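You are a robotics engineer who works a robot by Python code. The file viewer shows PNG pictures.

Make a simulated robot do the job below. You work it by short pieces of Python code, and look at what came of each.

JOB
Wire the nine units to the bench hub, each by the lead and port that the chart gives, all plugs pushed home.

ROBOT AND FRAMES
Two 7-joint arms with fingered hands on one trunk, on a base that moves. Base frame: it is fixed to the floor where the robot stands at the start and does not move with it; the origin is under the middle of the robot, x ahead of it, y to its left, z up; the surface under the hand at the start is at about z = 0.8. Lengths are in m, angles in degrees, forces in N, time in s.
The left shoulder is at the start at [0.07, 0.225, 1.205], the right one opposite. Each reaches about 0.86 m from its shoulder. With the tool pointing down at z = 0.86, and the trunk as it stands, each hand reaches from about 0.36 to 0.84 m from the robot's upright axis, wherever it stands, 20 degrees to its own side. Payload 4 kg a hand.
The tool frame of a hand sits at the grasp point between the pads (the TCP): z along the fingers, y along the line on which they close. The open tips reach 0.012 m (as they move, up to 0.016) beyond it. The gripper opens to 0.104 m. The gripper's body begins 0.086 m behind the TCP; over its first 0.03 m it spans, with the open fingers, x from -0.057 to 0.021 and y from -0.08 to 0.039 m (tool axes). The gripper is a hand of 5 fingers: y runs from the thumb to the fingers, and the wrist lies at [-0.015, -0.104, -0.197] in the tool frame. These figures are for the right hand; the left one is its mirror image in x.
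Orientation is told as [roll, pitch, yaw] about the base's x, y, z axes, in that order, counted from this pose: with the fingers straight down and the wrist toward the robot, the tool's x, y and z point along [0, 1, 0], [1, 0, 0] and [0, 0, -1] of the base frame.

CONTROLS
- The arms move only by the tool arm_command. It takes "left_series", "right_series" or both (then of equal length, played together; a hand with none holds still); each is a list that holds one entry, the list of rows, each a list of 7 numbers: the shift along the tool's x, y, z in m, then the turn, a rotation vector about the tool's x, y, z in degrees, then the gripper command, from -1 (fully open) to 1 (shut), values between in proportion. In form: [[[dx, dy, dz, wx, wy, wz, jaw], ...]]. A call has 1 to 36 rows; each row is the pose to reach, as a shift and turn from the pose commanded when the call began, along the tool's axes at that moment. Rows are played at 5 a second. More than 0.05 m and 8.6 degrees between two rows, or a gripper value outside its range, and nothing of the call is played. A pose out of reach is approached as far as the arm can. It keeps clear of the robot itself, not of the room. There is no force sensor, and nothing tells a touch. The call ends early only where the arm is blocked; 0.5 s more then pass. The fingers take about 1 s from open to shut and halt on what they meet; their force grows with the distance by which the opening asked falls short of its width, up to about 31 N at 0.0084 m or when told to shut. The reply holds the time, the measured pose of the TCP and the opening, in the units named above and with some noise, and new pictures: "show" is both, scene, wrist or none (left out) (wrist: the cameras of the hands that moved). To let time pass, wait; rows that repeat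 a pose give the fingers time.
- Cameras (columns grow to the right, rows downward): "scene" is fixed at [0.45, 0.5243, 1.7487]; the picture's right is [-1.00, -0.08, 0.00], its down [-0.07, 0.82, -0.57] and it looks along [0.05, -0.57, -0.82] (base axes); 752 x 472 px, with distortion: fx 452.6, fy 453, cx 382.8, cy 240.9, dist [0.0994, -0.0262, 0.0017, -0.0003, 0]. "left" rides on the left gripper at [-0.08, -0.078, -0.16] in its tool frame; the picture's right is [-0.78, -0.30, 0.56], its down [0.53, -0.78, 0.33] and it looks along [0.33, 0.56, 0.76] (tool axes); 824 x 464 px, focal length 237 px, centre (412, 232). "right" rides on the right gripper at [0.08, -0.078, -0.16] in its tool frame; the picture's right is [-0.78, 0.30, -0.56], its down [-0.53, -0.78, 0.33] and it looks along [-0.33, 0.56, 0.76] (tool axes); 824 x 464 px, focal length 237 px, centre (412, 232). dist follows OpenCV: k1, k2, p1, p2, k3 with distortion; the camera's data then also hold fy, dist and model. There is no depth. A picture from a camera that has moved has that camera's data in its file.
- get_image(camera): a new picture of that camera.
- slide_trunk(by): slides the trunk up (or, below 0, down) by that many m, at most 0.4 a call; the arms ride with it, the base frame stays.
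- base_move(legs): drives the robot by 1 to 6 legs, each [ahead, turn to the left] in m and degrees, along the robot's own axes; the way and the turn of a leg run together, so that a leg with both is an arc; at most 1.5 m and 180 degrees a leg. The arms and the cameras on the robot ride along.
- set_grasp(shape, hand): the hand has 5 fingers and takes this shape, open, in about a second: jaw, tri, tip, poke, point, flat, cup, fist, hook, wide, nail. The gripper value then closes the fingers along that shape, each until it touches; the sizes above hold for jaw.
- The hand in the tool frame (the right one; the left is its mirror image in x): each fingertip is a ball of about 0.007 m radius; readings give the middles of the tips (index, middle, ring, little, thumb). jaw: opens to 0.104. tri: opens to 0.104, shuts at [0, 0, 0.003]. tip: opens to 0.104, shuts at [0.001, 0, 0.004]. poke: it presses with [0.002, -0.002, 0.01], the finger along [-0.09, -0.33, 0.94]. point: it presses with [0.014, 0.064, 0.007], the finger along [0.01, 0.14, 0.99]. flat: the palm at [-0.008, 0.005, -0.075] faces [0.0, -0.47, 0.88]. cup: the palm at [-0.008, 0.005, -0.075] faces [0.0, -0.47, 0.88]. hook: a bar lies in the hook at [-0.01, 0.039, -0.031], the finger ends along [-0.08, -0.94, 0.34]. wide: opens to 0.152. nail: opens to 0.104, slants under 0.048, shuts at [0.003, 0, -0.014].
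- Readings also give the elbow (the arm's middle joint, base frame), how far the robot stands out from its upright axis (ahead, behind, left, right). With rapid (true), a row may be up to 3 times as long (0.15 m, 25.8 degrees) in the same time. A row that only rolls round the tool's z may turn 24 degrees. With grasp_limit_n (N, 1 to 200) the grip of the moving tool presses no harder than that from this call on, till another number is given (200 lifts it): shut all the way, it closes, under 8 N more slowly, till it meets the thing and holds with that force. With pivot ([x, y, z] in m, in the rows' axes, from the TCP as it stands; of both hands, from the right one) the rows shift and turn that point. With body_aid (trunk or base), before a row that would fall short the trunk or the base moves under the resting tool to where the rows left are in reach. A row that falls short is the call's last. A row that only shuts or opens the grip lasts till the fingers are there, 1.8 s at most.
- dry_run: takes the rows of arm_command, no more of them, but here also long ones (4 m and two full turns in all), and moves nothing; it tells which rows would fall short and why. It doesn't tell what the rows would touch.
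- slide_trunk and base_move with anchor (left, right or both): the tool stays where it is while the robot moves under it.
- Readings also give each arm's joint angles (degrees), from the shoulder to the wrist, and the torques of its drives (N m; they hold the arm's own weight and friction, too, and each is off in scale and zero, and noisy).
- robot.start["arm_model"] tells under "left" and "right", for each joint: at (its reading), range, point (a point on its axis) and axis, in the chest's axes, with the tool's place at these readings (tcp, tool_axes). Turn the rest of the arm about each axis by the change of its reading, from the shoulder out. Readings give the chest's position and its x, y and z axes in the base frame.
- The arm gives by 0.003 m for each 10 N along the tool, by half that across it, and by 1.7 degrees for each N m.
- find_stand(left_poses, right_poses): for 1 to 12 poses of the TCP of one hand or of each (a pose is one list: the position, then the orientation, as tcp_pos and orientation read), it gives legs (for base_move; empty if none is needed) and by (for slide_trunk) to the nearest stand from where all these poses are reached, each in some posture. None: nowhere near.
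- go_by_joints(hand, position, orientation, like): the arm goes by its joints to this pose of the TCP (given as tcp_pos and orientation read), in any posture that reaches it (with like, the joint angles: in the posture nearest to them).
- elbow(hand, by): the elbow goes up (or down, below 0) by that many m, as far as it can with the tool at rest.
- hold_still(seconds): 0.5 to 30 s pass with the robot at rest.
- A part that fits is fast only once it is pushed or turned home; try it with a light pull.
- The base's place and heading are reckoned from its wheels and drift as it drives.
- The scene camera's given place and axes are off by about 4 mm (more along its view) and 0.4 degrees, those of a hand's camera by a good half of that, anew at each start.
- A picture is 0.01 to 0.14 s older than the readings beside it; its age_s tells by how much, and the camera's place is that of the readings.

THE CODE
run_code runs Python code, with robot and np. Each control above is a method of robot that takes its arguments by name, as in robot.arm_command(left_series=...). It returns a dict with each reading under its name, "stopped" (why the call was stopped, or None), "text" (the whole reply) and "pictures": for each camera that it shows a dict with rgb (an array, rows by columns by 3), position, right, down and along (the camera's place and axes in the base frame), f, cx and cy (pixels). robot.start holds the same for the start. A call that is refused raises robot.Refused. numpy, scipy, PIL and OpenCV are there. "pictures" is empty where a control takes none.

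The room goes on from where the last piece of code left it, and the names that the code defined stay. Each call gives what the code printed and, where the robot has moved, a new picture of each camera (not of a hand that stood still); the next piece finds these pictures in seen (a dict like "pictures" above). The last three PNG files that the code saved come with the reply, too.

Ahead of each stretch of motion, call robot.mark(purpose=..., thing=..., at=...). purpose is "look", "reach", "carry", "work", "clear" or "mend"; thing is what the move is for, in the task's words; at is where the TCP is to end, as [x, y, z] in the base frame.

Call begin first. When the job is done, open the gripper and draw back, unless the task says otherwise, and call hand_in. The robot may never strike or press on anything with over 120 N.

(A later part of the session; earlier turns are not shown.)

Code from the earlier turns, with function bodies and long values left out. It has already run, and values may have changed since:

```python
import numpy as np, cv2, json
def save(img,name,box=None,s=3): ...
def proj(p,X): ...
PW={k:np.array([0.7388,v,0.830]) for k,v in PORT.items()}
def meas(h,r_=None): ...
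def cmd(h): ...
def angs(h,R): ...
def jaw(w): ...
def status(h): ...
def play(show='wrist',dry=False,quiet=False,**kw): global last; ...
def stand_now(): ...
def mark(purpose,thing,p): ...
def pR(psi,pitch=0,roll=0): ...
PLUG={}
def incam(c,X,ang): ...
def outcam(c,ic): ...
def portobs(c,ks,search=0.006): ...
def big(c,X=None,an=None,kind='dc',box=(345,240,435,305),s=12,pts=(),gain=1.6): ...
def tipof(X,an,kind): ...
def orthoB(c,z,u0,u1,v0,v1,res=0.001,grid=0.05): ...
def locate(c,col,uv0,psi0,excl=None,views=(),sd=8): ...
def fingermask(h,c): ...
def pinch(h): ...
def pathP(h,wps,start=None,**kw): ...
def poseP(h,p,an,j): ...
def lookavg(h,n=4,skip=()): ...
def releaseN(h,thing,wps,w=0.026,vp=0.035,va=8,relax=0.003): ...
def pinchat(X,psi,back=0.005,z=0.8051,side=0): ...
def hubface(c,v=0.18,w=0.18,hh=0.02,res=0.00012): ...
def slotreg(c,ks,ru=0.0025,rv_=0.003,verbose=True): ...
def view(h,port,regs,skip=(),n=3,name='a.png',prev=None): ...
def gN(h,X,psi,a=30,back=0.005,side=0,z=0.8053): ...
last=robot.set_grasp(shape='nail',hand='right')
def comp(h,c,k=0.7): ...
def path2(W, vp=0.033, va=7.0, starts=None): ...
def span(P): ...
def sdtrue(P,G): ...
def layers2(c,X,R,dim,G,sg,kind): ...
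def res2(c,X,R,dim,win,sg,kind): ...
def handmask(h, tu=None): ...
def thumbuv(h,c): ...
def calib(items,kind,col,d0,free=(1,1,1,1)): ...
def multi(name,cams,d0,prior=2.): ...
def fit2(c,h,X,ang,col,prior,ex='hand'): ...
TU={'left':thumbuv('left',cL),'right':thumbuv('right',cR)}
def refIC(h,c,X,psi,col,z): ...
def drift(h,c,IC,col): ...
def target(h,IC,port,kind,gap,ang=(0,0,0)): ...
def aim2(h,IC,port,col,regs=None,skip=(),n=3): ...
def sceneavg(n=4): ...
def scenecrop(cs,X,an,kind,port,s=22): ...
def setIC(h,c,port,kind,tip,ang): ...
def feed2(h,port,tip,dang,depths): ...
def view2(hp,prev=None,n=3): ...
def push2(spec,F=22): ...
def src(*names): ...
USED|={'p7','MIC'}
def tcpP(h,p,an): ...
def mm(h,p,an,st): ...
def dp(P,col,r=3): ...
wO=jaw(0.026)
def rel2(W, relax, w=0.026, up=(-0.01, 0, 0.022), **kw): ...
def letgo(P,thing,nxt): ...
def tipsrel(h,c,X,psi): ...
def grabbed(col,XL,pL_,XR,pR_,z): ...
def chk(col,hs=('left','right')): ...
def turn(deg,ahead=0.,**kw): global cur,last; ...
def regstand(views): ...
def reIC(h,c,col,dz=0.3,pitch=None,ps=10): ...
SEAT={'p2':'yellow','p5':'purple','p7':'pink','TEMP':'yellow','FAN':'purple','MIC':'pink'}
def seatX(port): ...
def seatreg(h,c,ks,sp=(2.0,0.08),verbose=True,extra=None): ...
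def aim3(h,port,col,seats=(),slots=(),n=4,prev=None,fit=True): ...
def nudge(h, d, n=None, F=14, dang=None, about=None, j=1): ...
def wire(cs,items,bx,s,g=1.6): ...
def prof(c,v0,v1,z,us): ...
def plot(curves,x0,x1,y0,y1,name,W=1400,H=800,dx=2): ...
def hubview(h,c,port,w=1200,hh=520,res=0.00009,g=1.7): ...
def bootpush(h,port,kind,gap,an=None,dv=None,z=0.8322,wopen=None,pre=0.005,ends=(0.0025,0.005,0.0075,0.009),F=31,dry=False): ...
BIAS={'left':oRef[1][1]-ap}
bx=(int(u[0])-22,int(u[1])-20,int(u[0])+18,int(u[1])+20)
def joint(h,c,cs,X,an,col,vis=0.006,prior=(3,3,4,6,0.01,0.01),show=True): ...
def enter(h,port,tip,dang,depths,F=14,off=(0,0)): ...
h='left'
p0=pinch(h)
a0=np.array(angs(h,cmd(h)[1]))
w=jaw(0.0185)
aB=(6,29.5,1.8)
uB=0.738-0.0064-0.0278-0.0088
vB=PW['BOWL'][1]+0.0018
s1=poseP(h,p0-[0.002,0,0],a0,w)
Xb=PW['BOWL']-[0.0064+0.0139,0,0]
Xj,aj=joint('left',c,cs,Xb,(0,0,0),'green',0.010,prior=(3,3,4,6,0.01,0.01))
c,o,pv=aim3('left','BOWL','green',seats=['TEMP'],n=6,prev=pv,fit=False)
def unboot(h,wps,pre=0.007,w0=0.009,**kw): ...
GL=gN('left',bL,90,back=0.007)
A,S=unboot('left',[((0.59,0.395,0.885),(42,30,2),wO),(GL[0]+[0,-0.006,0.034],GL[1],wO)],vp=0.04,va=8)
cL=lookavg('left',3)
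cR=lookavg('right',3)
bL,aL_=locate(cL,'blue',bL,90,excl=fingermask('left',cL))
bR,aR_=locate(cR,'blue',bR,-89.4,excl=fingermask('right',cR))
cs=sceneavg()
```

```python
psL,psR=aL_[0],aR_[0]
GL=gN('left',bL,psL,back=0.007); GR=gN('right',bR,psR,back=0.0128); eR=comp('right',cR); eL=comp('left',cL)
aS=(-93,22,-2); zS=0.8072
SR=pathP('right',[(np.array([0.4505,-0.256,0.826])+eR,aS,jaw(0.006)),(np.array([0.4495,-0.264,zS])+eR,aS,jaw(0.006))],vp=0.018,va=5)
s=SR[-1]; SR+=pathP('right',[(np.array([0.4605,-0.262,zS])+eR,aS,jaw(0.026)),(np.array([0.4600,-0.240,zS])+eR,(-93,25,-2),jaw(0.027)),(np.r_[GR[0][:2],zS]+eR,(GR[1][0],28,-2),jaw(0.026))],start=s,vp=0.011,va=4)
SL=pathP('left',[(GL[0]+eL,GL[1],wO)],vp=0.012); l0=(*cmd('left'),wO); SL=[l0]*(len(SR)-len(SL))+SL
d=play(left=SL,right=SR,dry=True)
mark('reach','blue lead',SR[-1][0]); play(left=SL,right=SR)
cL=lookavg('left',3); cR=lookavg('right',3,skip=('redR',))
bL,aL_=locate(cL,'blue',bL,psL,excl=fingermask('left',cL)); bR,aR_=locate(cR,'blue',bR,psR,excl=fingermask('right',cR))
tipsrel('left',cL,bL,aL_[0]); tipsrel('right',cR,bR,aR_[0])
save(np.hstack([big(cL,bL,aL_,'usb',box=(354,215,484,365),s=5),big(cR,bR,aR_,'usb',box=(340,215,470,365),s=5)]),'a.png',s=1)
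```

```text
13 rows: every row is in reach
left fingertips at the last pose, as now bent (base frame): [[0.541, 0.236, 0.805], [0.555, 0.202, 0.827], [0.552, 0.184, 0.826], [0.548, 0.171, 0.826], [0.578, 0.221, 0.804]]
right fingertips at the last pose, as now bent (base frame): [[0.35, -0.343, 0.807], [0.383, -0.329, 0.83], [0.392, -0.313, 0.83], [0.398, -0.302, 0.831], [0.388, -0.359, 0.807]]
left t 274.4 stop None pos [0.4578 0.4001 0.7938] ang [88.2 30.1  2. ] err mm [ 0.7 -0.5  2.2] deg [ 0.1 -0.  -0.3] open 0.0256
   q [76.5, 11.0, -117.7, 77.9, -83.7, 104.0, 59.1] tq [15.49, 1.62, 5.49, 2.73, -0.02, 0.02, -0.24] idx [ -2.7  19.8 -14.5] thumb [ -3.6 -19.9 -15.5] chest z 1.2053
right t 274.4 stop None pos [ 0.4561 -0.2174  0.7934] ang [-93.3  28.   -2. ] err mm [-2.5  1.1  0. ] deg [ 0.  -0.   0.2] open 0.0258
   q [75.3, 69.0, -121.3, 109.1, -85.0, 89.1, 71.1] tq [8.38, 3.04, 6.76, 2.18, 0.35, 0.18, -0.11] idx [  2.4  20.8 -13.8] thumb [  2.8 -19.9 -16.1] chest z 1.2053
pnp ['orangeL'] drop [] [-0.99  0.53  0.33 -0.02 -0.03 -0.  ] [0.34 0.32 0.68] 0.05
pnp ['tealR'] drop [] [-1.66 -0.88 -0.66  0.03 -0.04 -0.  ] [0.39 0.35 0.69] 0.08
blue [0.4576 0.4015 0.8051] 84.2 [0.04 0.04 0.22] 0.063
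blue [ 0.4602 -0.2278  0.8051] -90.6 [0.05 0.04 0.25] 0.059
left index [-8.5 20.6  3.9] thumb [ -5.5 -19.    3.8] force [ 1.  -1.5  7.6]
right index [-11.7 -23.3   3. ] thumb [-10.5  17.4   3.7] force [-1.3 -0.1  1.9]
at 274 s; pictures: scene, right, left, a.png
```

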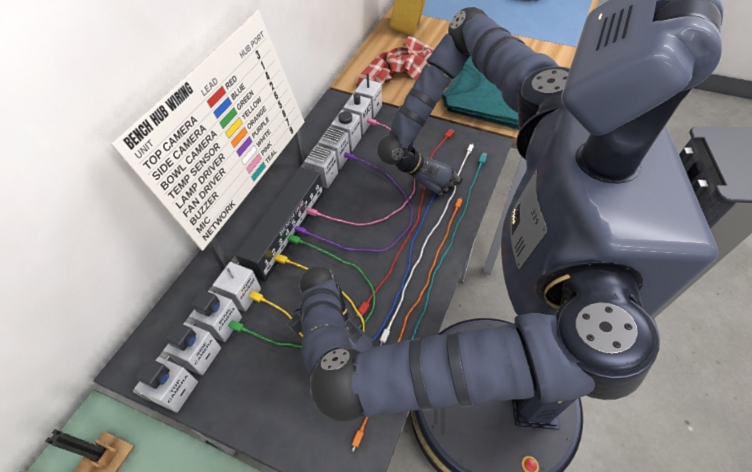

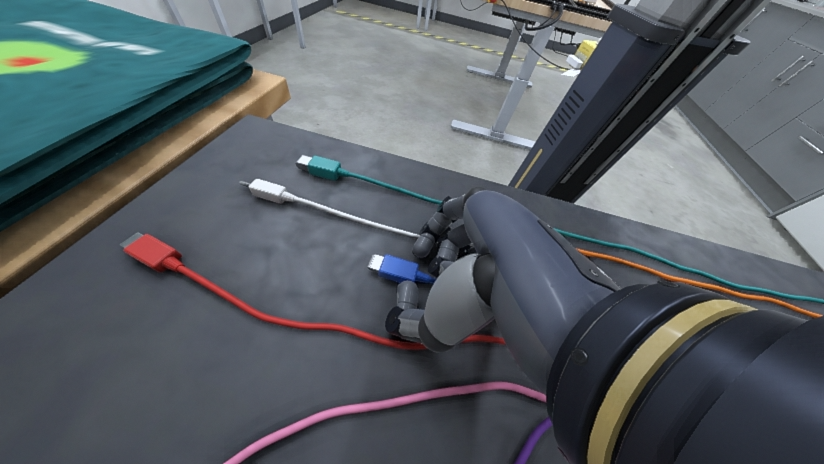

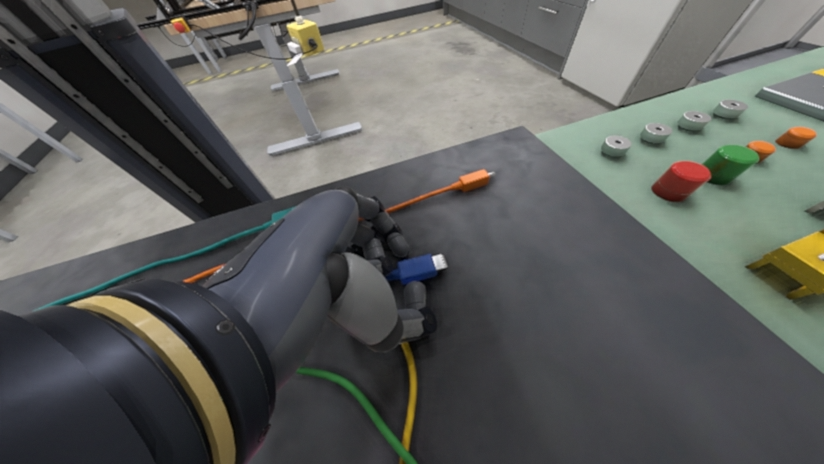

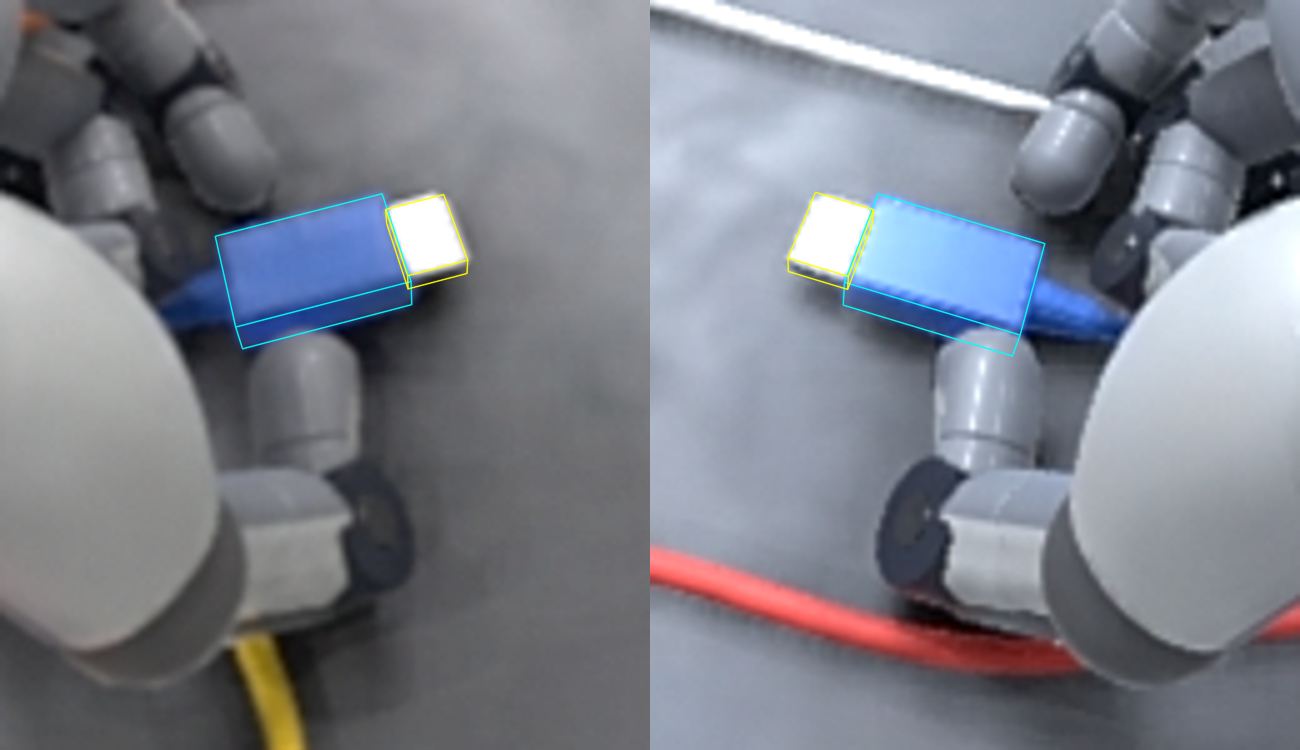

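```python
psL,psR=aL_[0],aR_[0]; PLUG['redR']['moved']=True
pl,Rl=cmd('left'); pr=pinch('right'); aR=np.array(angs('right',cmd('right')[1]))
tp=pr+pR(psR)@np.array([-0.0014,0.0026,0]); tp[2]=0.8053; a2=(aR[0],29.5,-2)
SR=[poseP('right',(pr+tp)/2+[0,0,0.0006],(aR[0],28.8,-2),wO),poseP('right',tp,a2,wO),poseP('right',tp,a2,wO),poseP('right',tp,a2,1),poseP('right',tp,a2,1)]
play(left=[(pl,Rl,wO)]*3+[(pl,Rl,1)]*2,right=SR,grasp_limit_n=12,quiet=True)
PLUG['blueL']['moved']=PLUG['blueR']['moved']=True
ICs=grabbed('blue',bL,psL,bR,psR,0.8051); IC0=dict(ICs)
```

```text
pnp ['orangeL'] drop [] [-1.57  0.95  0.46 -0.03 -0.04 -0.  ] [0.35 0.33 0.69] 0.08
left [0.4584 0.4021 0.8051] 86.6 0.062 in tool [-7.5 -1.6 -8.1]
left index [-5.7 13.6  3.4] thumb [ -5.9 -13.7   3.7] force [ 2.6 -2.3  8.1]
   free [array([0.4586, 0.4021, 0.8056]), array([84.5939,  3.8814, -1.9673])] opening 0.0106
pnp ['tealR'] drop [] [-2.02 -0.53 -0.61  0.02 -0.04 -0.  ] [0.4  0.35 0.69] 0.07
right [ 0.4632 -0.2281  0.8051] -89.6 0.067 in tool [12.9 -1.4 -5.3]
right index [-11.4 -12.6   3.5] thumb [-10.7  15.    3.7] force [2.1 1.6 6.5]
   free [array([ 0.4647, -0.2279,  0.8077]), array([-87.2702,   5.1678,   1.939 ])] opening 0.0106
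at 277 s; pictures: scene, right, left, a.png
```

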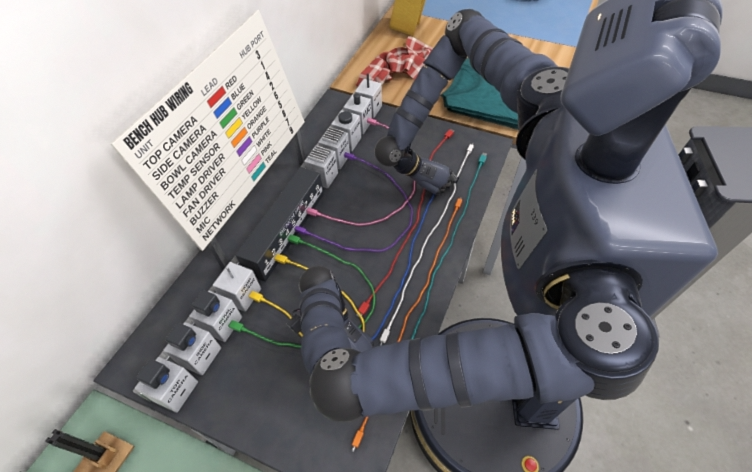

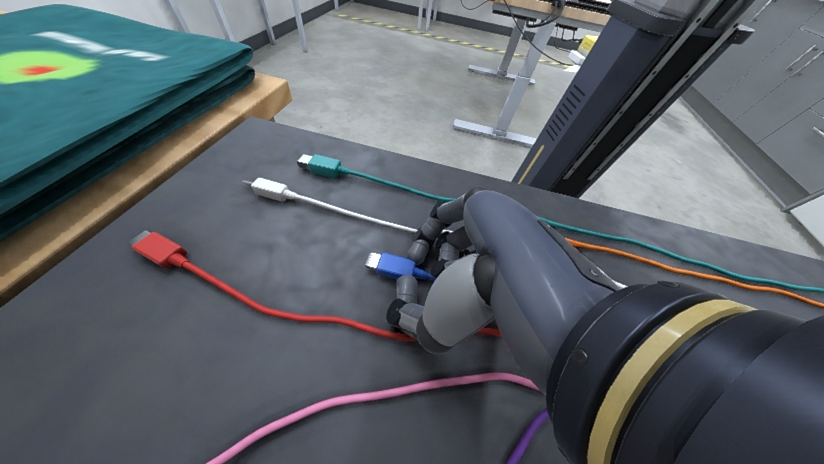

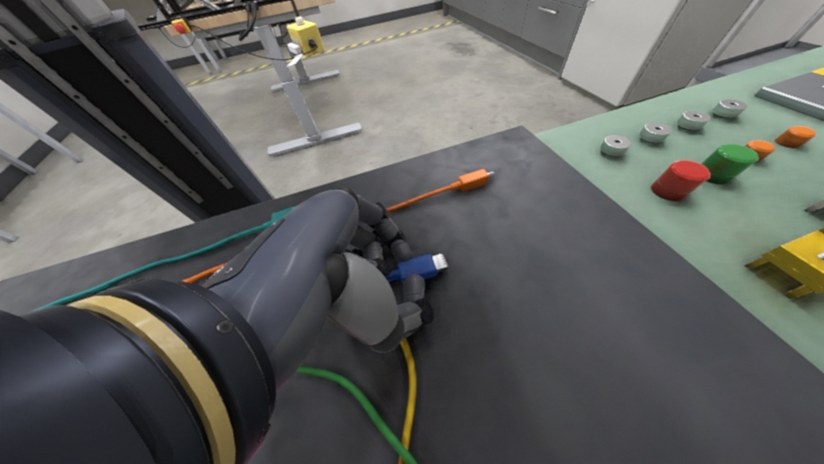

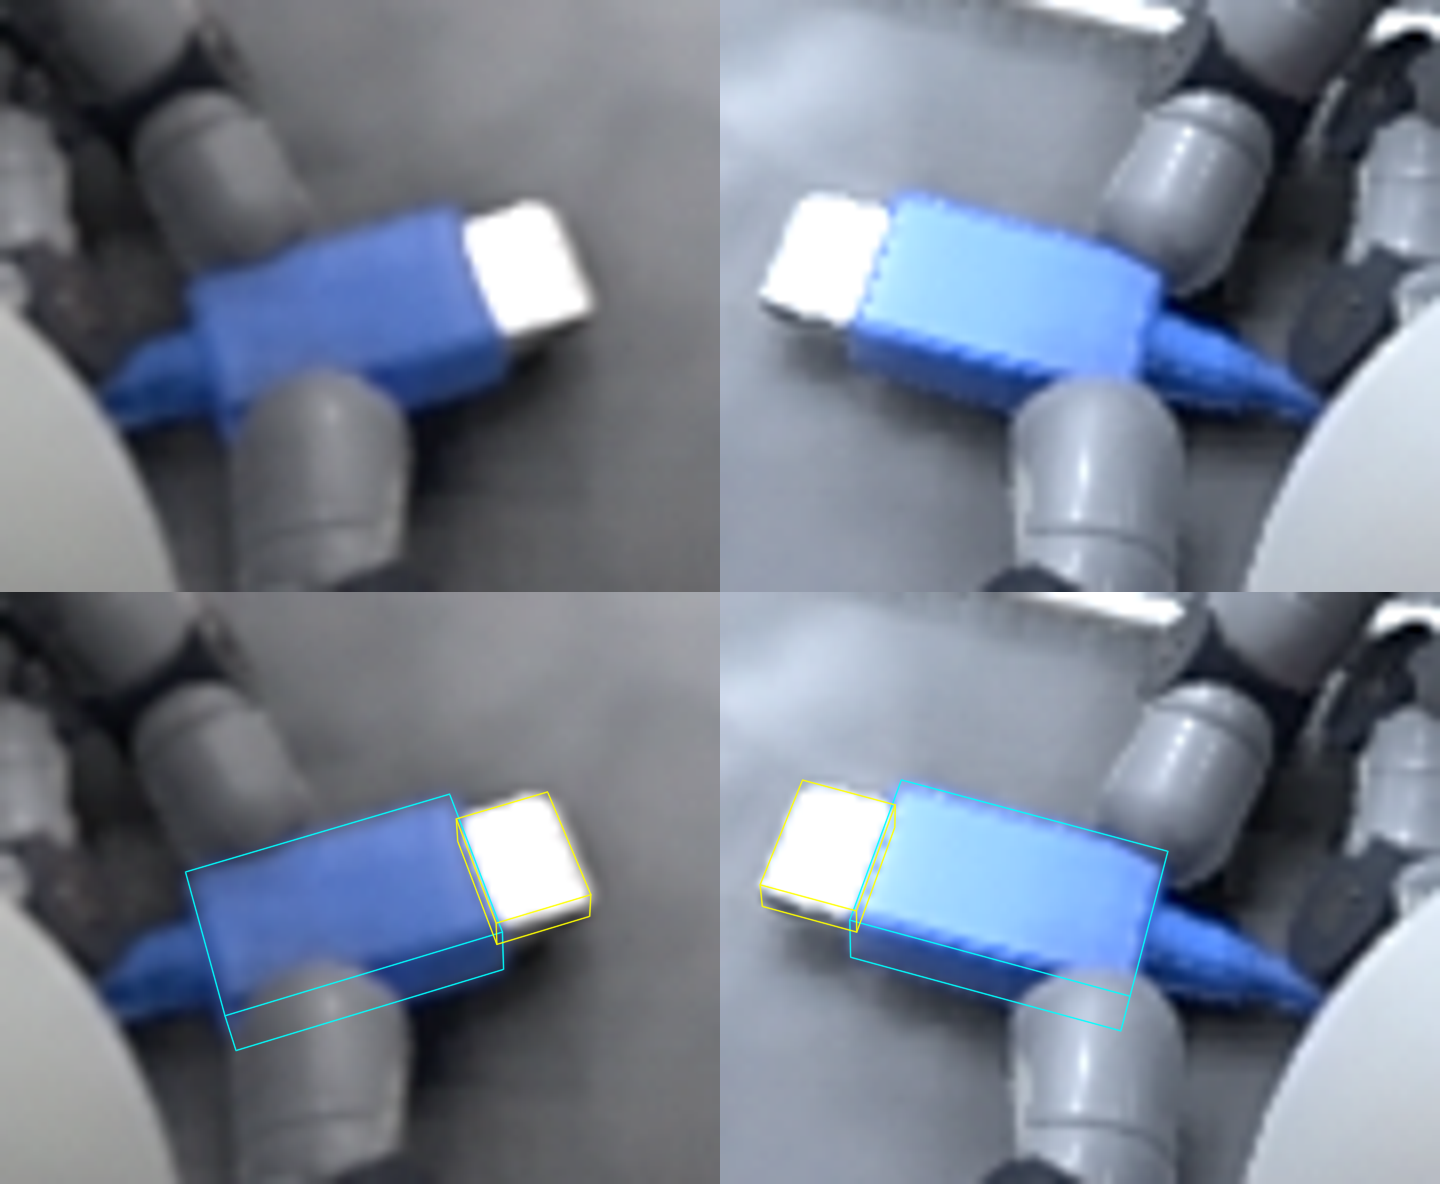

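```python
pl,pr=pinch('left'),pinch('right'); aL=tuple(angs('left',cmd('left')[1])); aR=tuple(angs('right',cmd('right')[1]))
tLw=np.array([0.640,0.558,0.8056]); tRw=np.array([0.622,0.262,0.8056]); aLw=(3,30,2); aRw=(-4,30,-2)
P=path2({'left':[(pl+[0,-0.001,0.02],aL,1),((0.462,0.405,0.885),(82,30,2),1),((0.515,0.49,0.945),(45,30,2),1),((0.595,0.548,0.885),(10,30,2),1),(tLw+[-0.003,0,0.016],aLw,1),(tLw,aLw,1)],
         'right':[(pr+[0,0.001,0.02],aR,1),((0.465,-0.185,0.895),(-86,30,-2),1),((0.515,0.02,0.965),(-48,30,-2),1),((0.585,0.222,0.890),(-10,30,-2),1),(tRw+[-0.003,0,0.016],aRw,1),(tRw,aRw,1)]},vp=0.036,va=7)
def wd(P): return np.round([np.linalg.norm(l[0]+l[1]@[0.015,-0.104,-0.197]-r[0]-r[1]@[-0.015,-0.104,-0.197]) for l,r in zip(P['left'],P['right'])],3)
print(span(P)); print(wd(P)); d=play(**P,dry=True)
for nme,p_,an_ in(('touch',tRw,aRw),('p1',PW['p1']+[-0.035,0,0.003],(-6,30,-2))): print(nme,mm('right',p_,an_,stand_now()))
```

```text
[0.606 0.602 0.593 0.582 0.567 0.549 0.528 0.507 0.485 0.463 0.44  0.415
 0.391 0.367 0.346 0.328 0.312 0.299 0.297 0.297]
[0.399 0.389 0.364 0.339 0.308 0.274 0.241 0.21  0.183 0.159 0.138 0.119
 0.103 0.09  0.082 0.075 0.071 0.068 0.067 0.067]
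20 rows: right hand would fall short: row 16, 17, 18, 19, 20 (row 16: the arm would meet the other arm; short by 0.02 m and 3.0 degrees; the last pose is in reach with the trunk moved by -0.2 m; with body_aid the robot looks for a place from which the rows are in reach)
left fingertips at the last pose, as now bent (base frame): [[0.789, 0.335, 0.805], [0.754, 0.329, 0.834], [0.736, 0.328, 0.832], [0.724, 0.332, 0.831], [0.781, 0.31, 0.806]]
right fingertips at the last pose, as now bent (base frame): [[0.672, 0.037, 0.805], [0.648, 0.065, 0.833], [0.633, 0.075, 0.832], [0.622, 0.081, 0.832], [0.681, 0.063, 0.806]]
touch (7.9, [72, -15, -118, 51, -112, 104, 16])
p1 (12.1, [75, -11, -115, 43, -114, 102, 5])
at 277 s; pictures: scene
```

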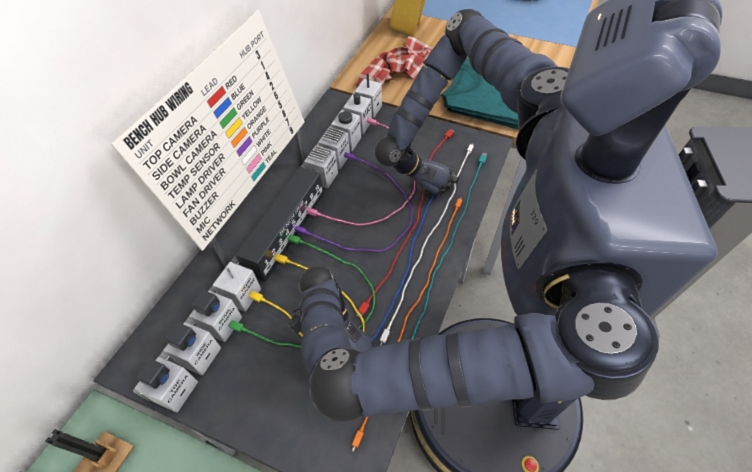

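```python
tLw=np.array([0.618,0.566,0.8056]); tRw=np.array([0.648,0.261,0.8056]); aLw=(-13,30,2); aRw=(-4,30,-2)
P=path2({'left':[(pl+[0,-0.001,0.02],aL,1),((0.462,0.405,0.885),(82,30,2),1),((0.505,0.50,0.945),(36,30,2),1),((0.575,0.565,0.885),(-7,30,2),1),(tLw+[-0.003,0,0.016],aLw,1),(tLw,aLw,1)],
         'right':[(pr+[0,0.001,0.02],aR,1),((0.465,-0.185,0.895),(-86,30,-2),1),((0.53,0.02,0.965),(-48,30,-2),1),((0.61,0.222,0.890),(-10,30,-2),1),(tRw+[-0.003,0,0.016],aRw,1),(tRw,aRw,1)]},vp=0.036,va=7.5)
print(span(P)); print(wd(P)); d=play(**P,dry=True)
```

```text
[0.606 0.602 0.593 0.582 0.568 0.552 0.533 0.514 0.494 0.475 0.454 0.433
 0.411 0.389 0.368 0.348 0.327 0.31  0.306 0.306]
[0.399 0.389 0.364 0.338 0.307 0.275 0.245 0.219 0.198 0.182 0.169 0.16
 0.154 0.15  0.146 0.141 0.132 0.124 0.122 0.122]
20 rows: every row is in reach
left fingertips at the last pose, as now bent (base frame): [[0.774, 0.348, 0.805], [0.738, 0.351, 0.834], [0.721, 0.356, 0.832], [0.71, 0.362, 0.831], [0.759, 0.326, 0.806]]
right fingertips at the last pose, as now bent (base frame): [[0.696, 0.028, 0.805], [0.672, 0.056, 0.833], [0.657, 0.066, 0.832], [0.646, 0.071, 0.832], [0.705, 0.053, 0.806]]
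at 277 s; pictures: scene
```

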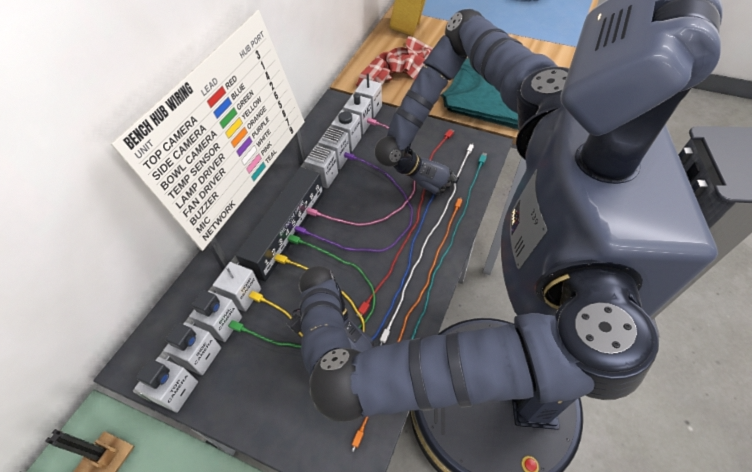

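```python
cL=lookavg('left',2); cs=sceneavg(2)
save(np.hstack([orthoB(cL,0.8011,0.35,0.72,0.50,0.80,res=0.0005),orthoB(cs,0.8011,0.35,0.72,0.50,0.80,res=0.0005)]),'a.png',s=1)
```

```text
pnp ['orangeL'] drop [] [-1.57  0.94  0.46 -0.03 -0.04 -0.  ] [0.35 0.33 0.69] 0.08
at 277 s; pictures: a.png
```

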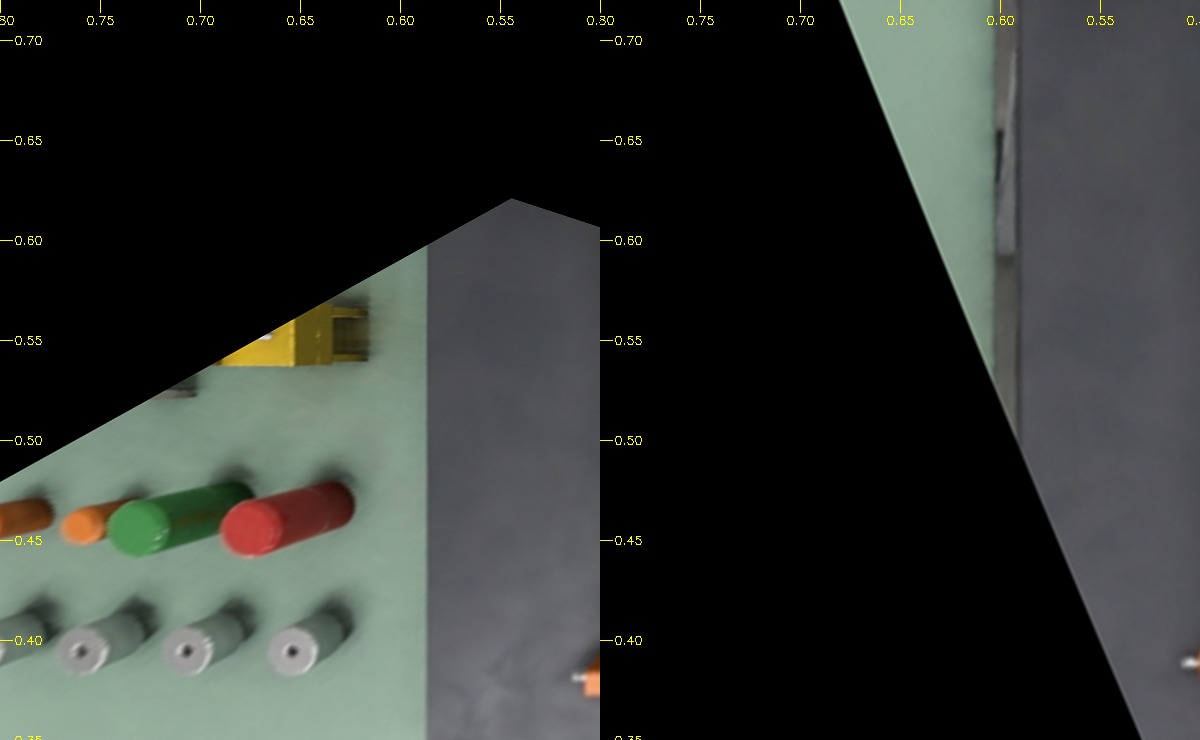

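```python
mark('carry','blue lead',P['right'][-1][0]); play(**P,grasp_limit_n=13); TQ0=last
O=chk('blue')
```

```text
left t 281.2 stop None pos [0.6212 0.5634 0.7943] ang [-13.   29.9   2.2] err mm [-1.9 -2.   2.4] deg [0.2 0.1 0. ] open 0.0098
   q [83.0, 38.3, -127.8, 90.3, -157.3, 58.7, -17.8] tq [16.02, 2.32, 6.57, 1.96, -0.44, 0.52, -0.13] idx [ -3.6  11.9 -13.5] thumb [ -4.2 -15.  -14.9] chest z 1.2078
right t 281.2 stop None pos [0.6521 0.2604 0.7939] ang [-3.8 29.8 -1.8] err mm [-1.   0.2  2. ] deg [0.2 0.2 0.2] open 0.0097
   q [67.2, -13.8, -107.2, 45.4, -125.1, 106.9, 8.6] tq [13.9, -2.32, 4.95, 0.96, -0.21, 0.31, -0.06] idx [  4.3  10.7 -12.9] thumb [  4.  -15.  -14.9] chest z 1.2078
pnp ['SIDE', 'TOP'] drop [] [ 0.07  0.32  0.66 -0.02 -0.01 -0.01] [0.31 0.22 0.31] 0.09
left opening 0.0098
   shift [ 0.3  0.1 -0. ] turn [ 2.6  0.  -0. ] [0.2 0.  0. ] 0.06
   shift [0.4 0.1 0. ] turn [ 0.8  3.7 -0. ] [0.4 0.8 0. ] 0.059
   shift [0.4 0.1 0.1] turn [ 0.6  3.8 -3.2] [0.4 0.7 1. ] 0.058
left index [-6.4 13.2  3.2] thumb [ -5.9 -13.8   3.7] force [0. 0. 0.]
pnp ['p1', 'p3', 'p6', 'p8', 'p9', 'LAMP'] drop [] [ 0.83 -0.06  0.26  0.06  0.01 -0.03] [0.29 0.21 0.42] 0.18
right opening 0.0097
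   shift [-0.4  0.2 -0. ] turn [-3.3  0.   0. ] [0.2 0.  0. ] 0.058
   shift [-0.4  0.3  0.1] turn [-1.7  3.6  0. ] [0.4 0.8 0. ] 0.057
   shift [-0.4  0.4  0.3] turn [-1.7  3.4  2.2] [0.4 0.8 0.6] 0.056
right index [-12.  -11.3   2.7] thumb [-11.6  14.5   3.4] force [0. 0. 0.]
at 281 s; pictures: scene, right, left, a.png
```

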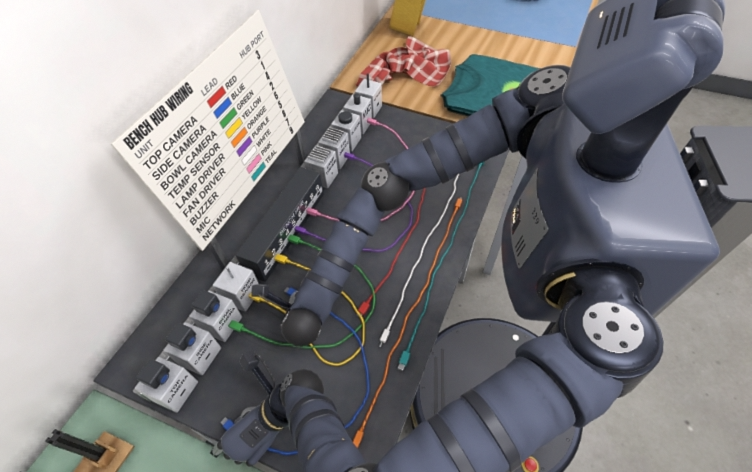

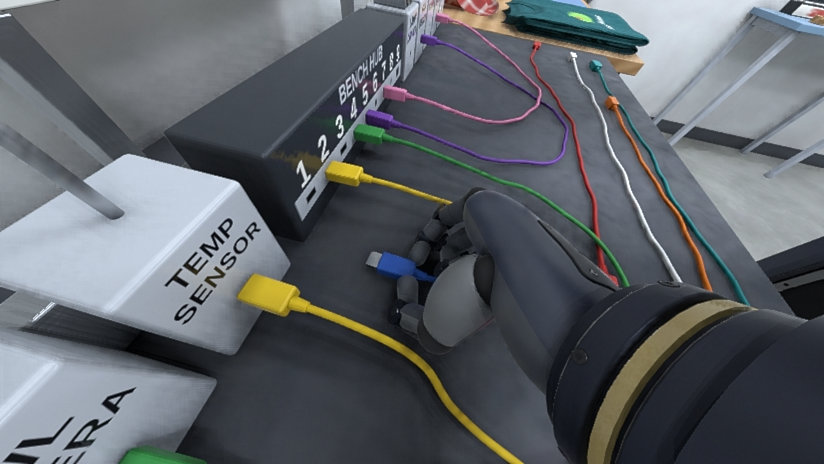

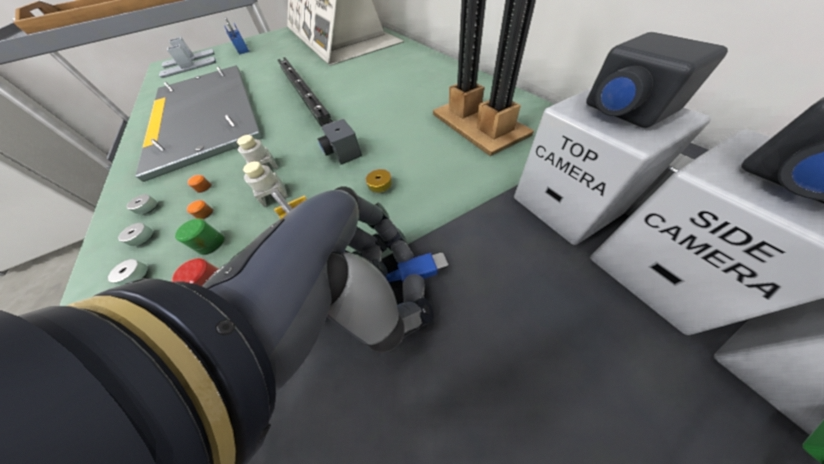

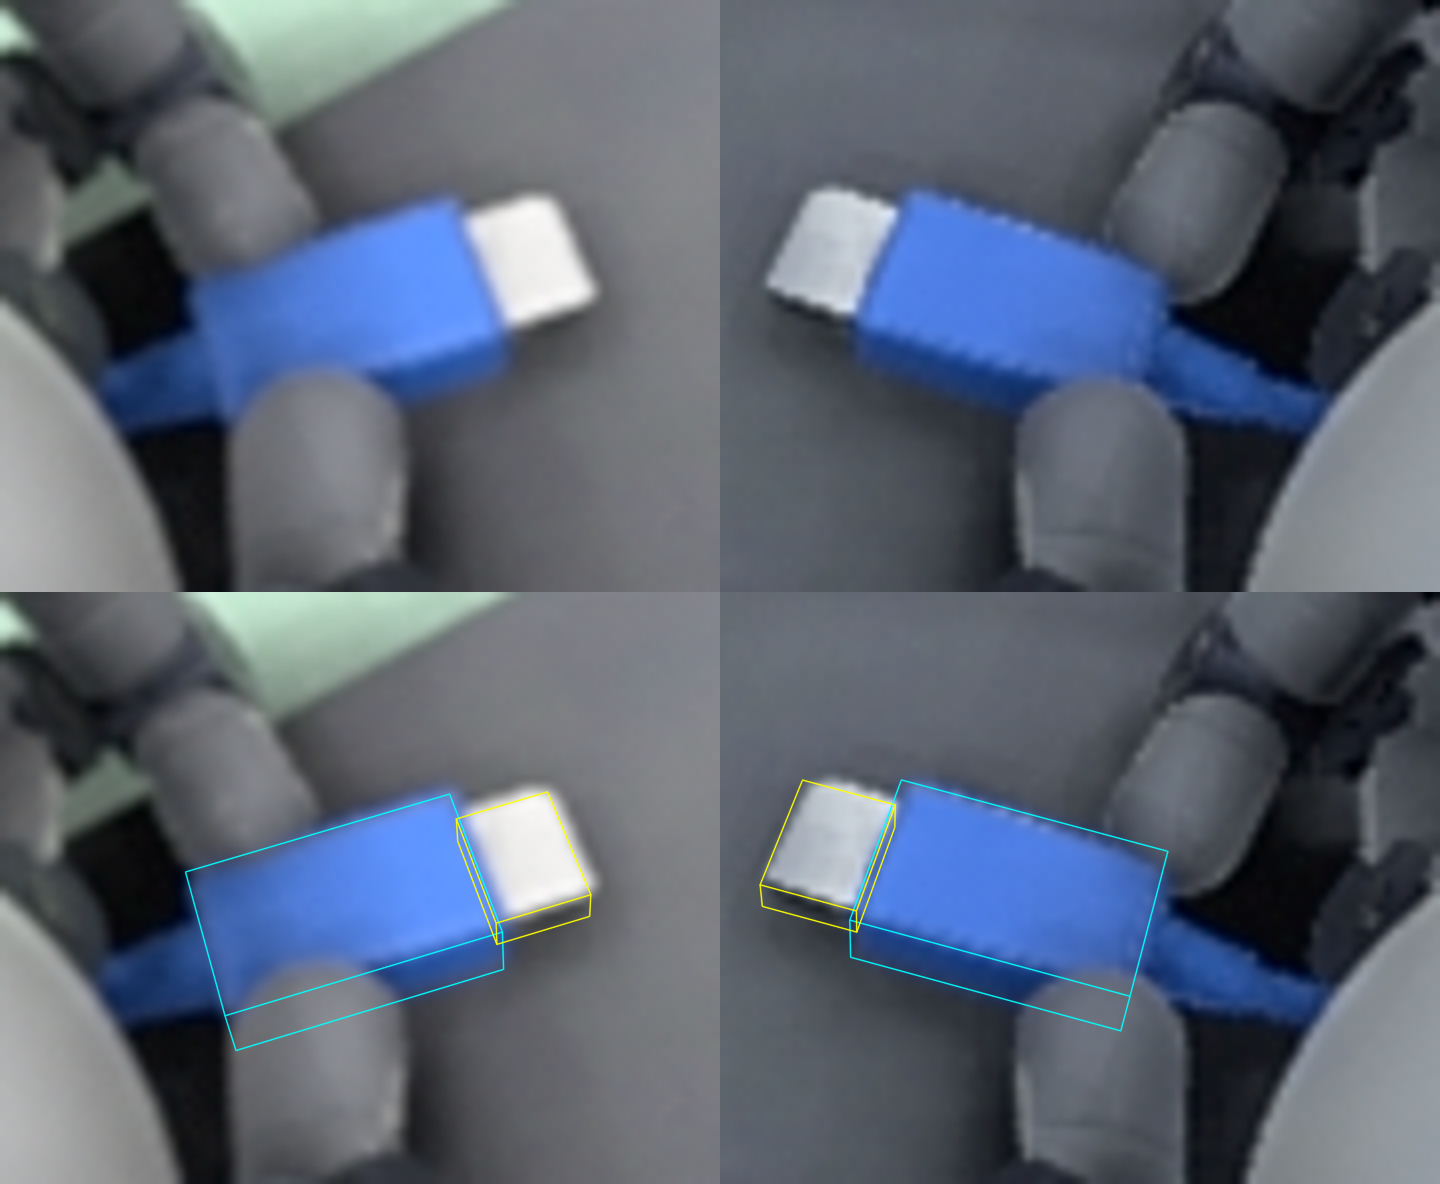

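```python
cR=lookavg('right',6); cR2=seatreg('right',cR,['TEMP','p2','p4','p5'],sp=(1.0,0.06),extra=portobs(cR,['p1','p3'])); TU['right']=thumbuv('right',cR2)
Xp,ap=outcam(cR2,ICs['right']); print('pred',np.round(Xp,4),np.round(ap,1))
IC0['right']=ICs['right']=refIC('right',cR2,Xp,ap[0]-3,'blue',0.8051); oRef=drift('right',cR2,ICs['right'],'blue'); Xp,ap=outcam(cR2,ICs['right']); BIAS['right']=oRef[1][1]-ap; tipsrel('right',cR2,Xp,ap[0])
cs=sceneavg(8); Xj,aj=joint('right',cR2,cs,Xp,ap,'blue',0.007); print(np.round((Xj-Xp)*1e3,1))
tR,taR=target('right',ICs['right'],'p1','usb',0.008); print(np.round(tR,4),np.round(taR,1))
pr=pinch('right'); aR=tuple(angs('right',cmd('right')[1]))
S=pathP('right',[(pr+[0.004,-0.002,0.020],aR,1),(tR+[-0.016,0.004,0.004],taR,1),(tR+[0,0,0.0015],taR,1)],vp=0.014,va=5)
d=play(right=S+[poseP('right',tR+[0.02,0,0.002],(taR[0]-6,taR[1],taR[2]),1)][:0],dry=True); d=play(right=S+pathP('right',[(tR+[0.02,0,0.002],(taR[0]-6,taR[1],taR[2]),1)],start=S[-1]),dry=True)
```

```text
pnp ['p1', 'p3', 'p6', 'p8', 'p9', 'LAMP'] drop [] [ 0.82 -0.08  0.28  0.06  0.01 -0.03] [0.29 0.21 0.42] 0.18
   TEMP [0.3 0.9 0. ] -1.4 0.057
   p2 [ 0.4 -0.7  0. ] 2.9 0.064
   p4 [ 0.3 -0.7  0. ] 1.3 0.087
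   p5 [ 0.2  0.7 -0. ] -3.3 0.176
seatreg shift [ 0.3 -0.9 -1. ] [ 0.02  0.   -0.01] sd [0.3 0.2 0.3] rms 0.31
pred [0.6619 0.2603 0.8036] [-0.1  0.3 -0.3]
right [0.6612 0.2614 0.8051] -3.6 0.063 in tool [13.1 -2.4 -7. ]
   shift [ 0. -0. -0.] turn [0. 0. 0.] [0.2 0.  0. ] 0.063
   shift [ 0.1 -0.1 -0.2] turn [1.9 4.1 0. ] [0.4 0.8 0. ] 0.061
   shift [0.1 0.  0. ] turn [1.9 4.  2.9] [0.4 0.7 0.5] 0.059
right index [-10.6 -13.    1.2] thumb [-11.8  12.7   1.9] force [0. 0. 0.]
joint [ 0.2 -0.6 -1.2  0.1  0.   0. ] [0.1 0.2 0.4 0.2 0.  0. ] 64 rms 0.048
[ 0.2 -0.7 -1.2]
[0.6941 0.2319 0.8323] [-0.2 29.9 -2. ]
7 rows: every row is in reach
right fingertips at the last pose, as now bent (base frame): [[0.731, -0.014, 0.833], [0.703, 0.011, 0.866], [0.687, 0.019, 0.864], [0.676, 0.024, 0.861], [0.738, 0.012, 0.833]]
10 rows: every row is in reach
right fingertips at the last pose, as now bent (base frame): [[0.748, -0.02, 0.833], [0.724, 0.008, 0.866], [0.709, 0.017, 0.864], [0.698, 0.024, 0.862], [0.759, 0.005, 0.834]]
at 281 s; pictures: scene
```

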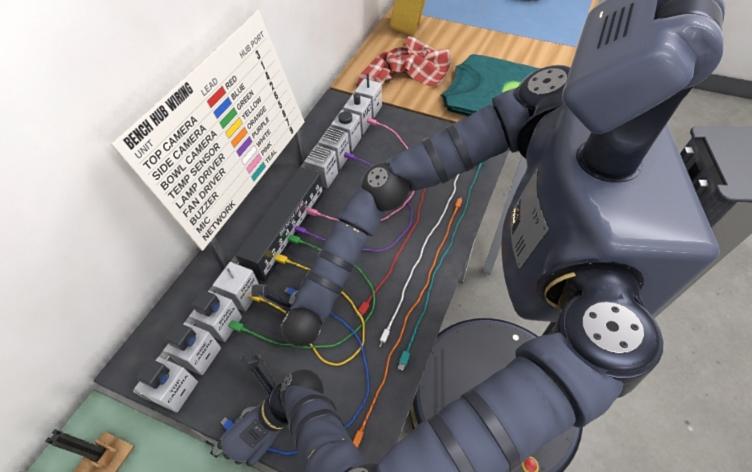

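```python
mark('carry','blue lead, hub port 1',S[-1][0]); play(right=S,grasp_limit_n=13,quiet=True); TQ0=last
c,o,pv=aim3('right','p1','blue',seats=['TEMP','p2','p4'],slots=['p1'],n=6); slotreg(c,['p1']); slotreg(c,['p3'])
cs=sceneavg(8); u=proj(cs,[o[0][0]])[0]; bx=(int(u[0])-22,int(u[1])-20,int(u[0])+18,int(u[1])+20)
save(np.hstack([big(cs,box=bx,s=16,gain=1.4),wire(cs,[(*o[0],'usb'),(seatX('p2'),(0,0,0),'usb')],bx,16,g=1.4)]),'s.png',s=1)
```

```text
slots {'p1': (np.float64(0.0), np.float64(-0.3), 70)} -> [ 0.  -0.3  0. ]
right pred tip [-8.4 -1.1 -1.1] [-0.1  0.  -0.1] true-cmd [-0.4 -1.1 -2.6] force [0. 0. 0.] open 0.009
   shift [-0.3  1.1 -0. ] turn [2.8 0.  0. ] [0.2 0.  0. ] 0.057
   shift [-0.2  1.  -0.1] turn [4.5 3.6 0. ] [0.4 0.8 0. ] 0.055
   shift [-0.3  1.1  0.1] turn [4.6 3.5 3.8] [0.4 0.7 0.6] 0.053
   tip [-8.7  1.1 -1.1] [ 2.8  0.  -0.1]
   tip [-8.7  1.7  0.2] [ 4.5  3.6 -0.1]
slots {'p1': (np.float64(-0.0), np.float64(-0.0), 70)} -> [-0. -0.  0.]
slots {'p3': (np.float64(-0.1), np.float64(0.2), 68)} -> [-0.1  0.2  0. ]
at 283 s; pictures: scene, right, a.png, s.png
```

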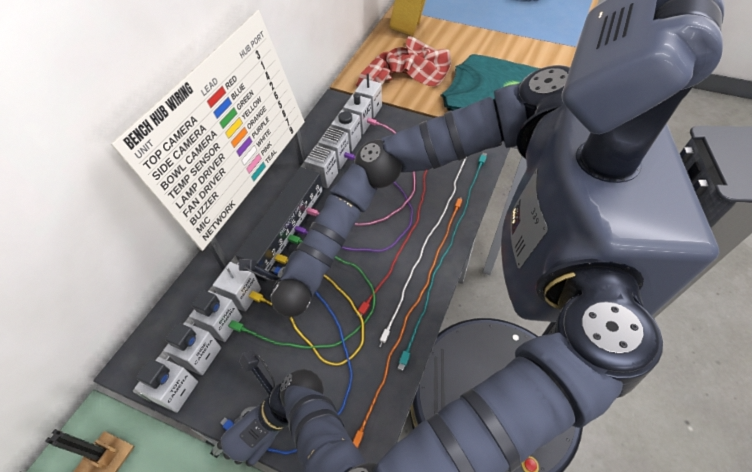

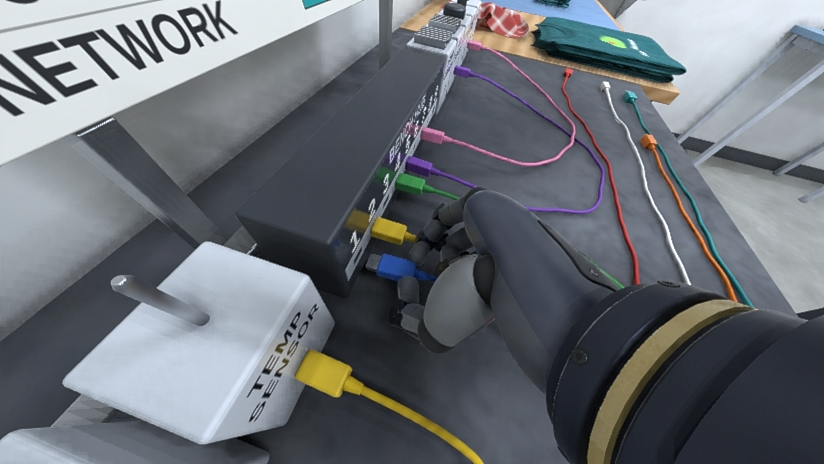

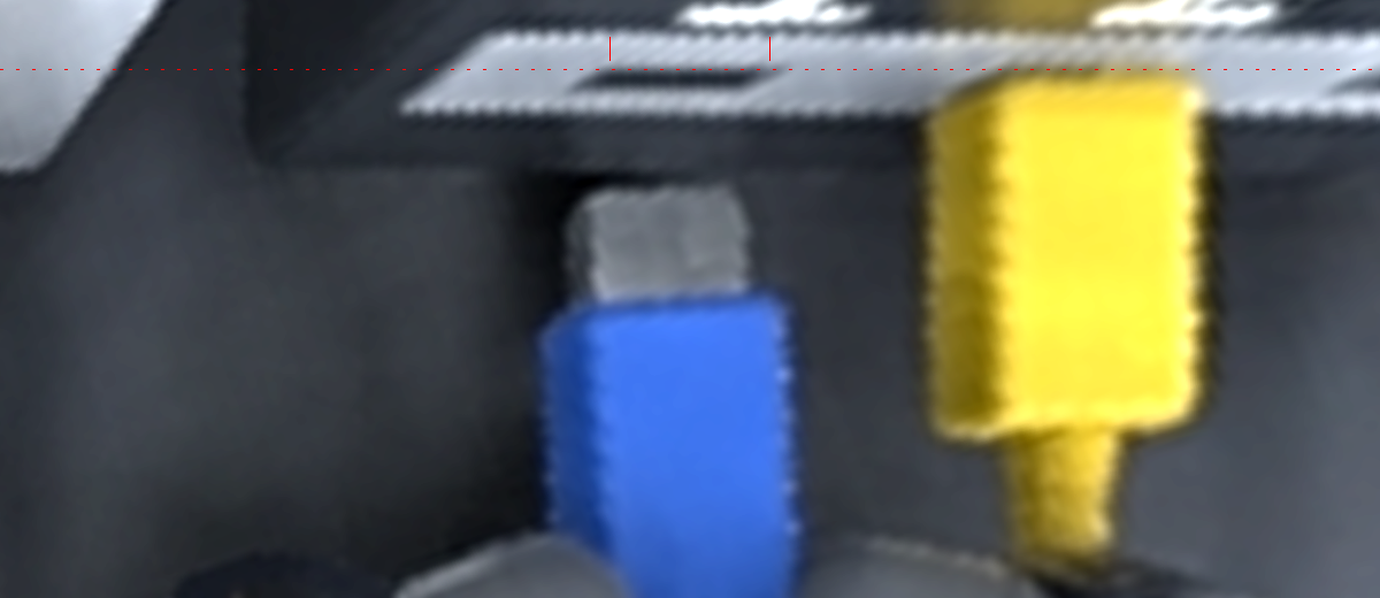

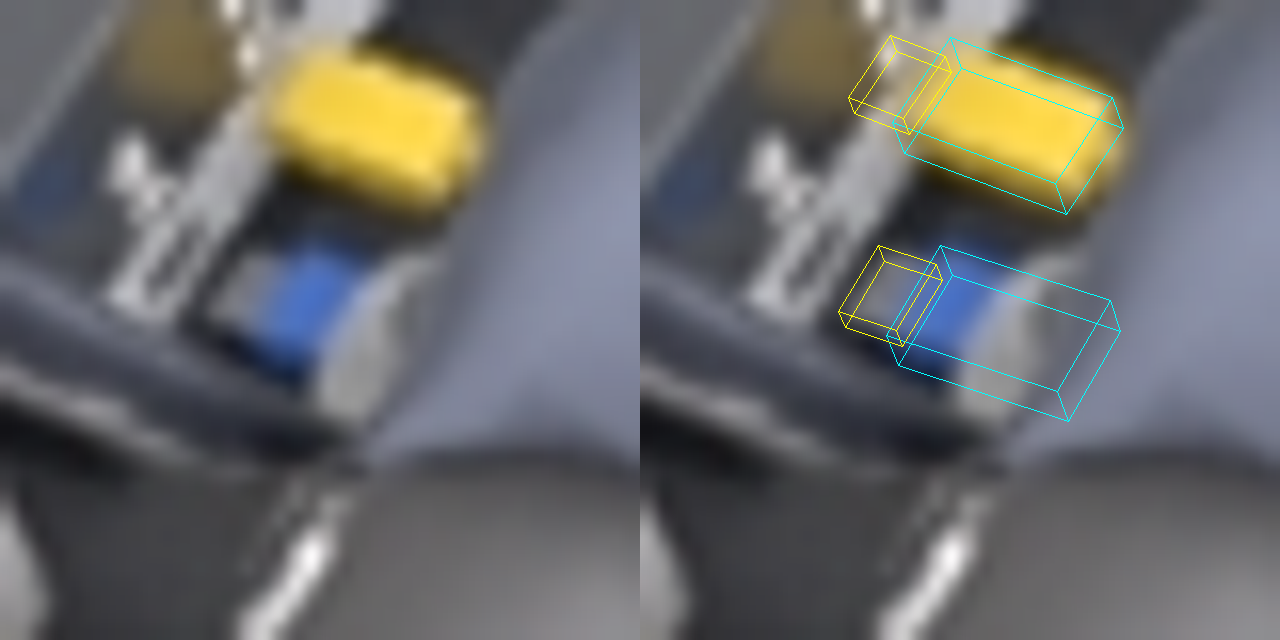

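```python
X0,a0=o[1][0],o[1][1]-BIAS['right']; print(np.round((X0-PW['p1'])*1e3,1),np.round(a0,1))
cs=sceneavg(16)
for vis in(0.005,0.007,0.009):
    Xj,aj=joint('right',c,cs,X0,a0,'blue',vis); print(np.round((Xj-PW['p1'])*1e3,1),np.round(aj,1),'tip',np.round((tipof(Xj,aj,'usb')-PW['p1'])*1e3,1))
TUs=TU['right']; 
for k in('p2','p4'):
    X_,an_,sd,rms=fit2(cs,'scene',seatX(k),(0,0,0),SEAT[k],[3,3,0.01,3,0.01,0.01],ex=None); print(k,np.round((X_-seatX(k))*1e3,1),np.round(an_,1),round(rms,3))
slotreg(cs,['p1']); slotreg(cs,['p3']);
print(np.round(c['position'],4), np.round(meas('right')[0]-cmd('right')[0],4))
```

```text
[-31.6  -0.1  -1.2] [ 2.6 -0.5 -0.1]
joint [-0.1 -0.1 -0.1  0.1  0.   0. ] [0.1 0.2 0.4 0.2 0.  0. ] 50 rms 0.062
[-31.7  -0.2  -1.4] [ 2.6 -0.5 -0.1] tip [-8.7  0.9 -1.5]
joint [-0.  -0.1 -0.2  0.   0.   0. ] [0.1 0.2 0.4 0.2 0.  0. ] 61 rms 0.052
[-31.7  -0.2  -1.5] [ 2.6 -0.5 -0.1] tip [-8.7  0.8 -1.7]
joint [-0.  -0.3 -0.5  0.   0.   0. ] [0.1 0.2 0.4 0.2 0.  0. ] 72 rms 0.05
[-31.6  -0.4  -1.7] [ 2.6 -0.5 -0.1] tip [-8.6  0.7 -1.9]
p2 [-0.3 -0.3  0. ] [3. 0. 0.] 0.062
p4 [ 0.5 -0.4  0. ] [ 3.3 -0.   0. ] 0.06
slots {'p1': (np.float64(-0.0), np.float64(-0.1), 42)} -> [-0.  -0.1  0. ]
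slots {'p3': (np.float64(-0.0), np.float64(0.2), 51)} -> [-0.   0.2  0. ]
[0.6881 0.3154 0.9939] [-0.0006  0.0007 -0.0004]
at 283 s; pictures: none, as the robot has not moved
```

```python
ICs['right']=incam(c,Xj+[0,0.0002,0.0003],aj)
mark('work','blue lead, hub port 1',cmd('right')[0]+[0.018,0,0.0015])
enter('right','p1',(-8.7,0.85,-1.6),(-4,0,0),(-6,-3.5,-1.5,0.5,2.5,4.2),off=(-0.2,0.2),F=14)
c,o,pv=aim3('right','p1','blue',seats=['TEMP','p2','p4'],n=6,prev=pv); status('right')
```

```text
right pred tip [ 3.2 -0.1  1. ] [-1.  -0.4 -0.2] true-cmd [-1.5 -1.2 -1.9] force [-2.8 -0.8  1.5] open 0.0081
   shift [-1.1  0.3 -0. ] turn [0.2 0.  0. ] [0.2 0.  0. ] 0.062
   shift [-0.9  0.3 -0.1] turn [ 5.6 11.5  0. ] [0.4 0.8 0. ] 0.054
   shift [-1.   0.4  0.1] turn [3.5 7.2 4.3] [0.4 0.8 0.6] 0.053
   tip [2.1 0.3 1. ] [-0.9 -0.4 -0.2]
   tip [1.8 2.5 5.5] [ 4.6 11.2 -0.2]
right t 284.9 stop None pos [0.7095 0.2328 0.8222] ang [-4.  30.1 -2. ] err mm [-2.4  0.4  0.2] deg [-0.  -0.2  0.3] open 0.0081
   q [70.1, -8.2, -102.9, 45.7, -129.0, 106.5, 1.6] tq [17.25, -1.4, 5.13, -0.22, -1.66, 0.02, -0.03] idx [  3.8  10.8 -13.1] thumb [  2.8 -14.4 -15.1] chest z 1.2074
at 285 s; pictures: scene, right, a.png
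```

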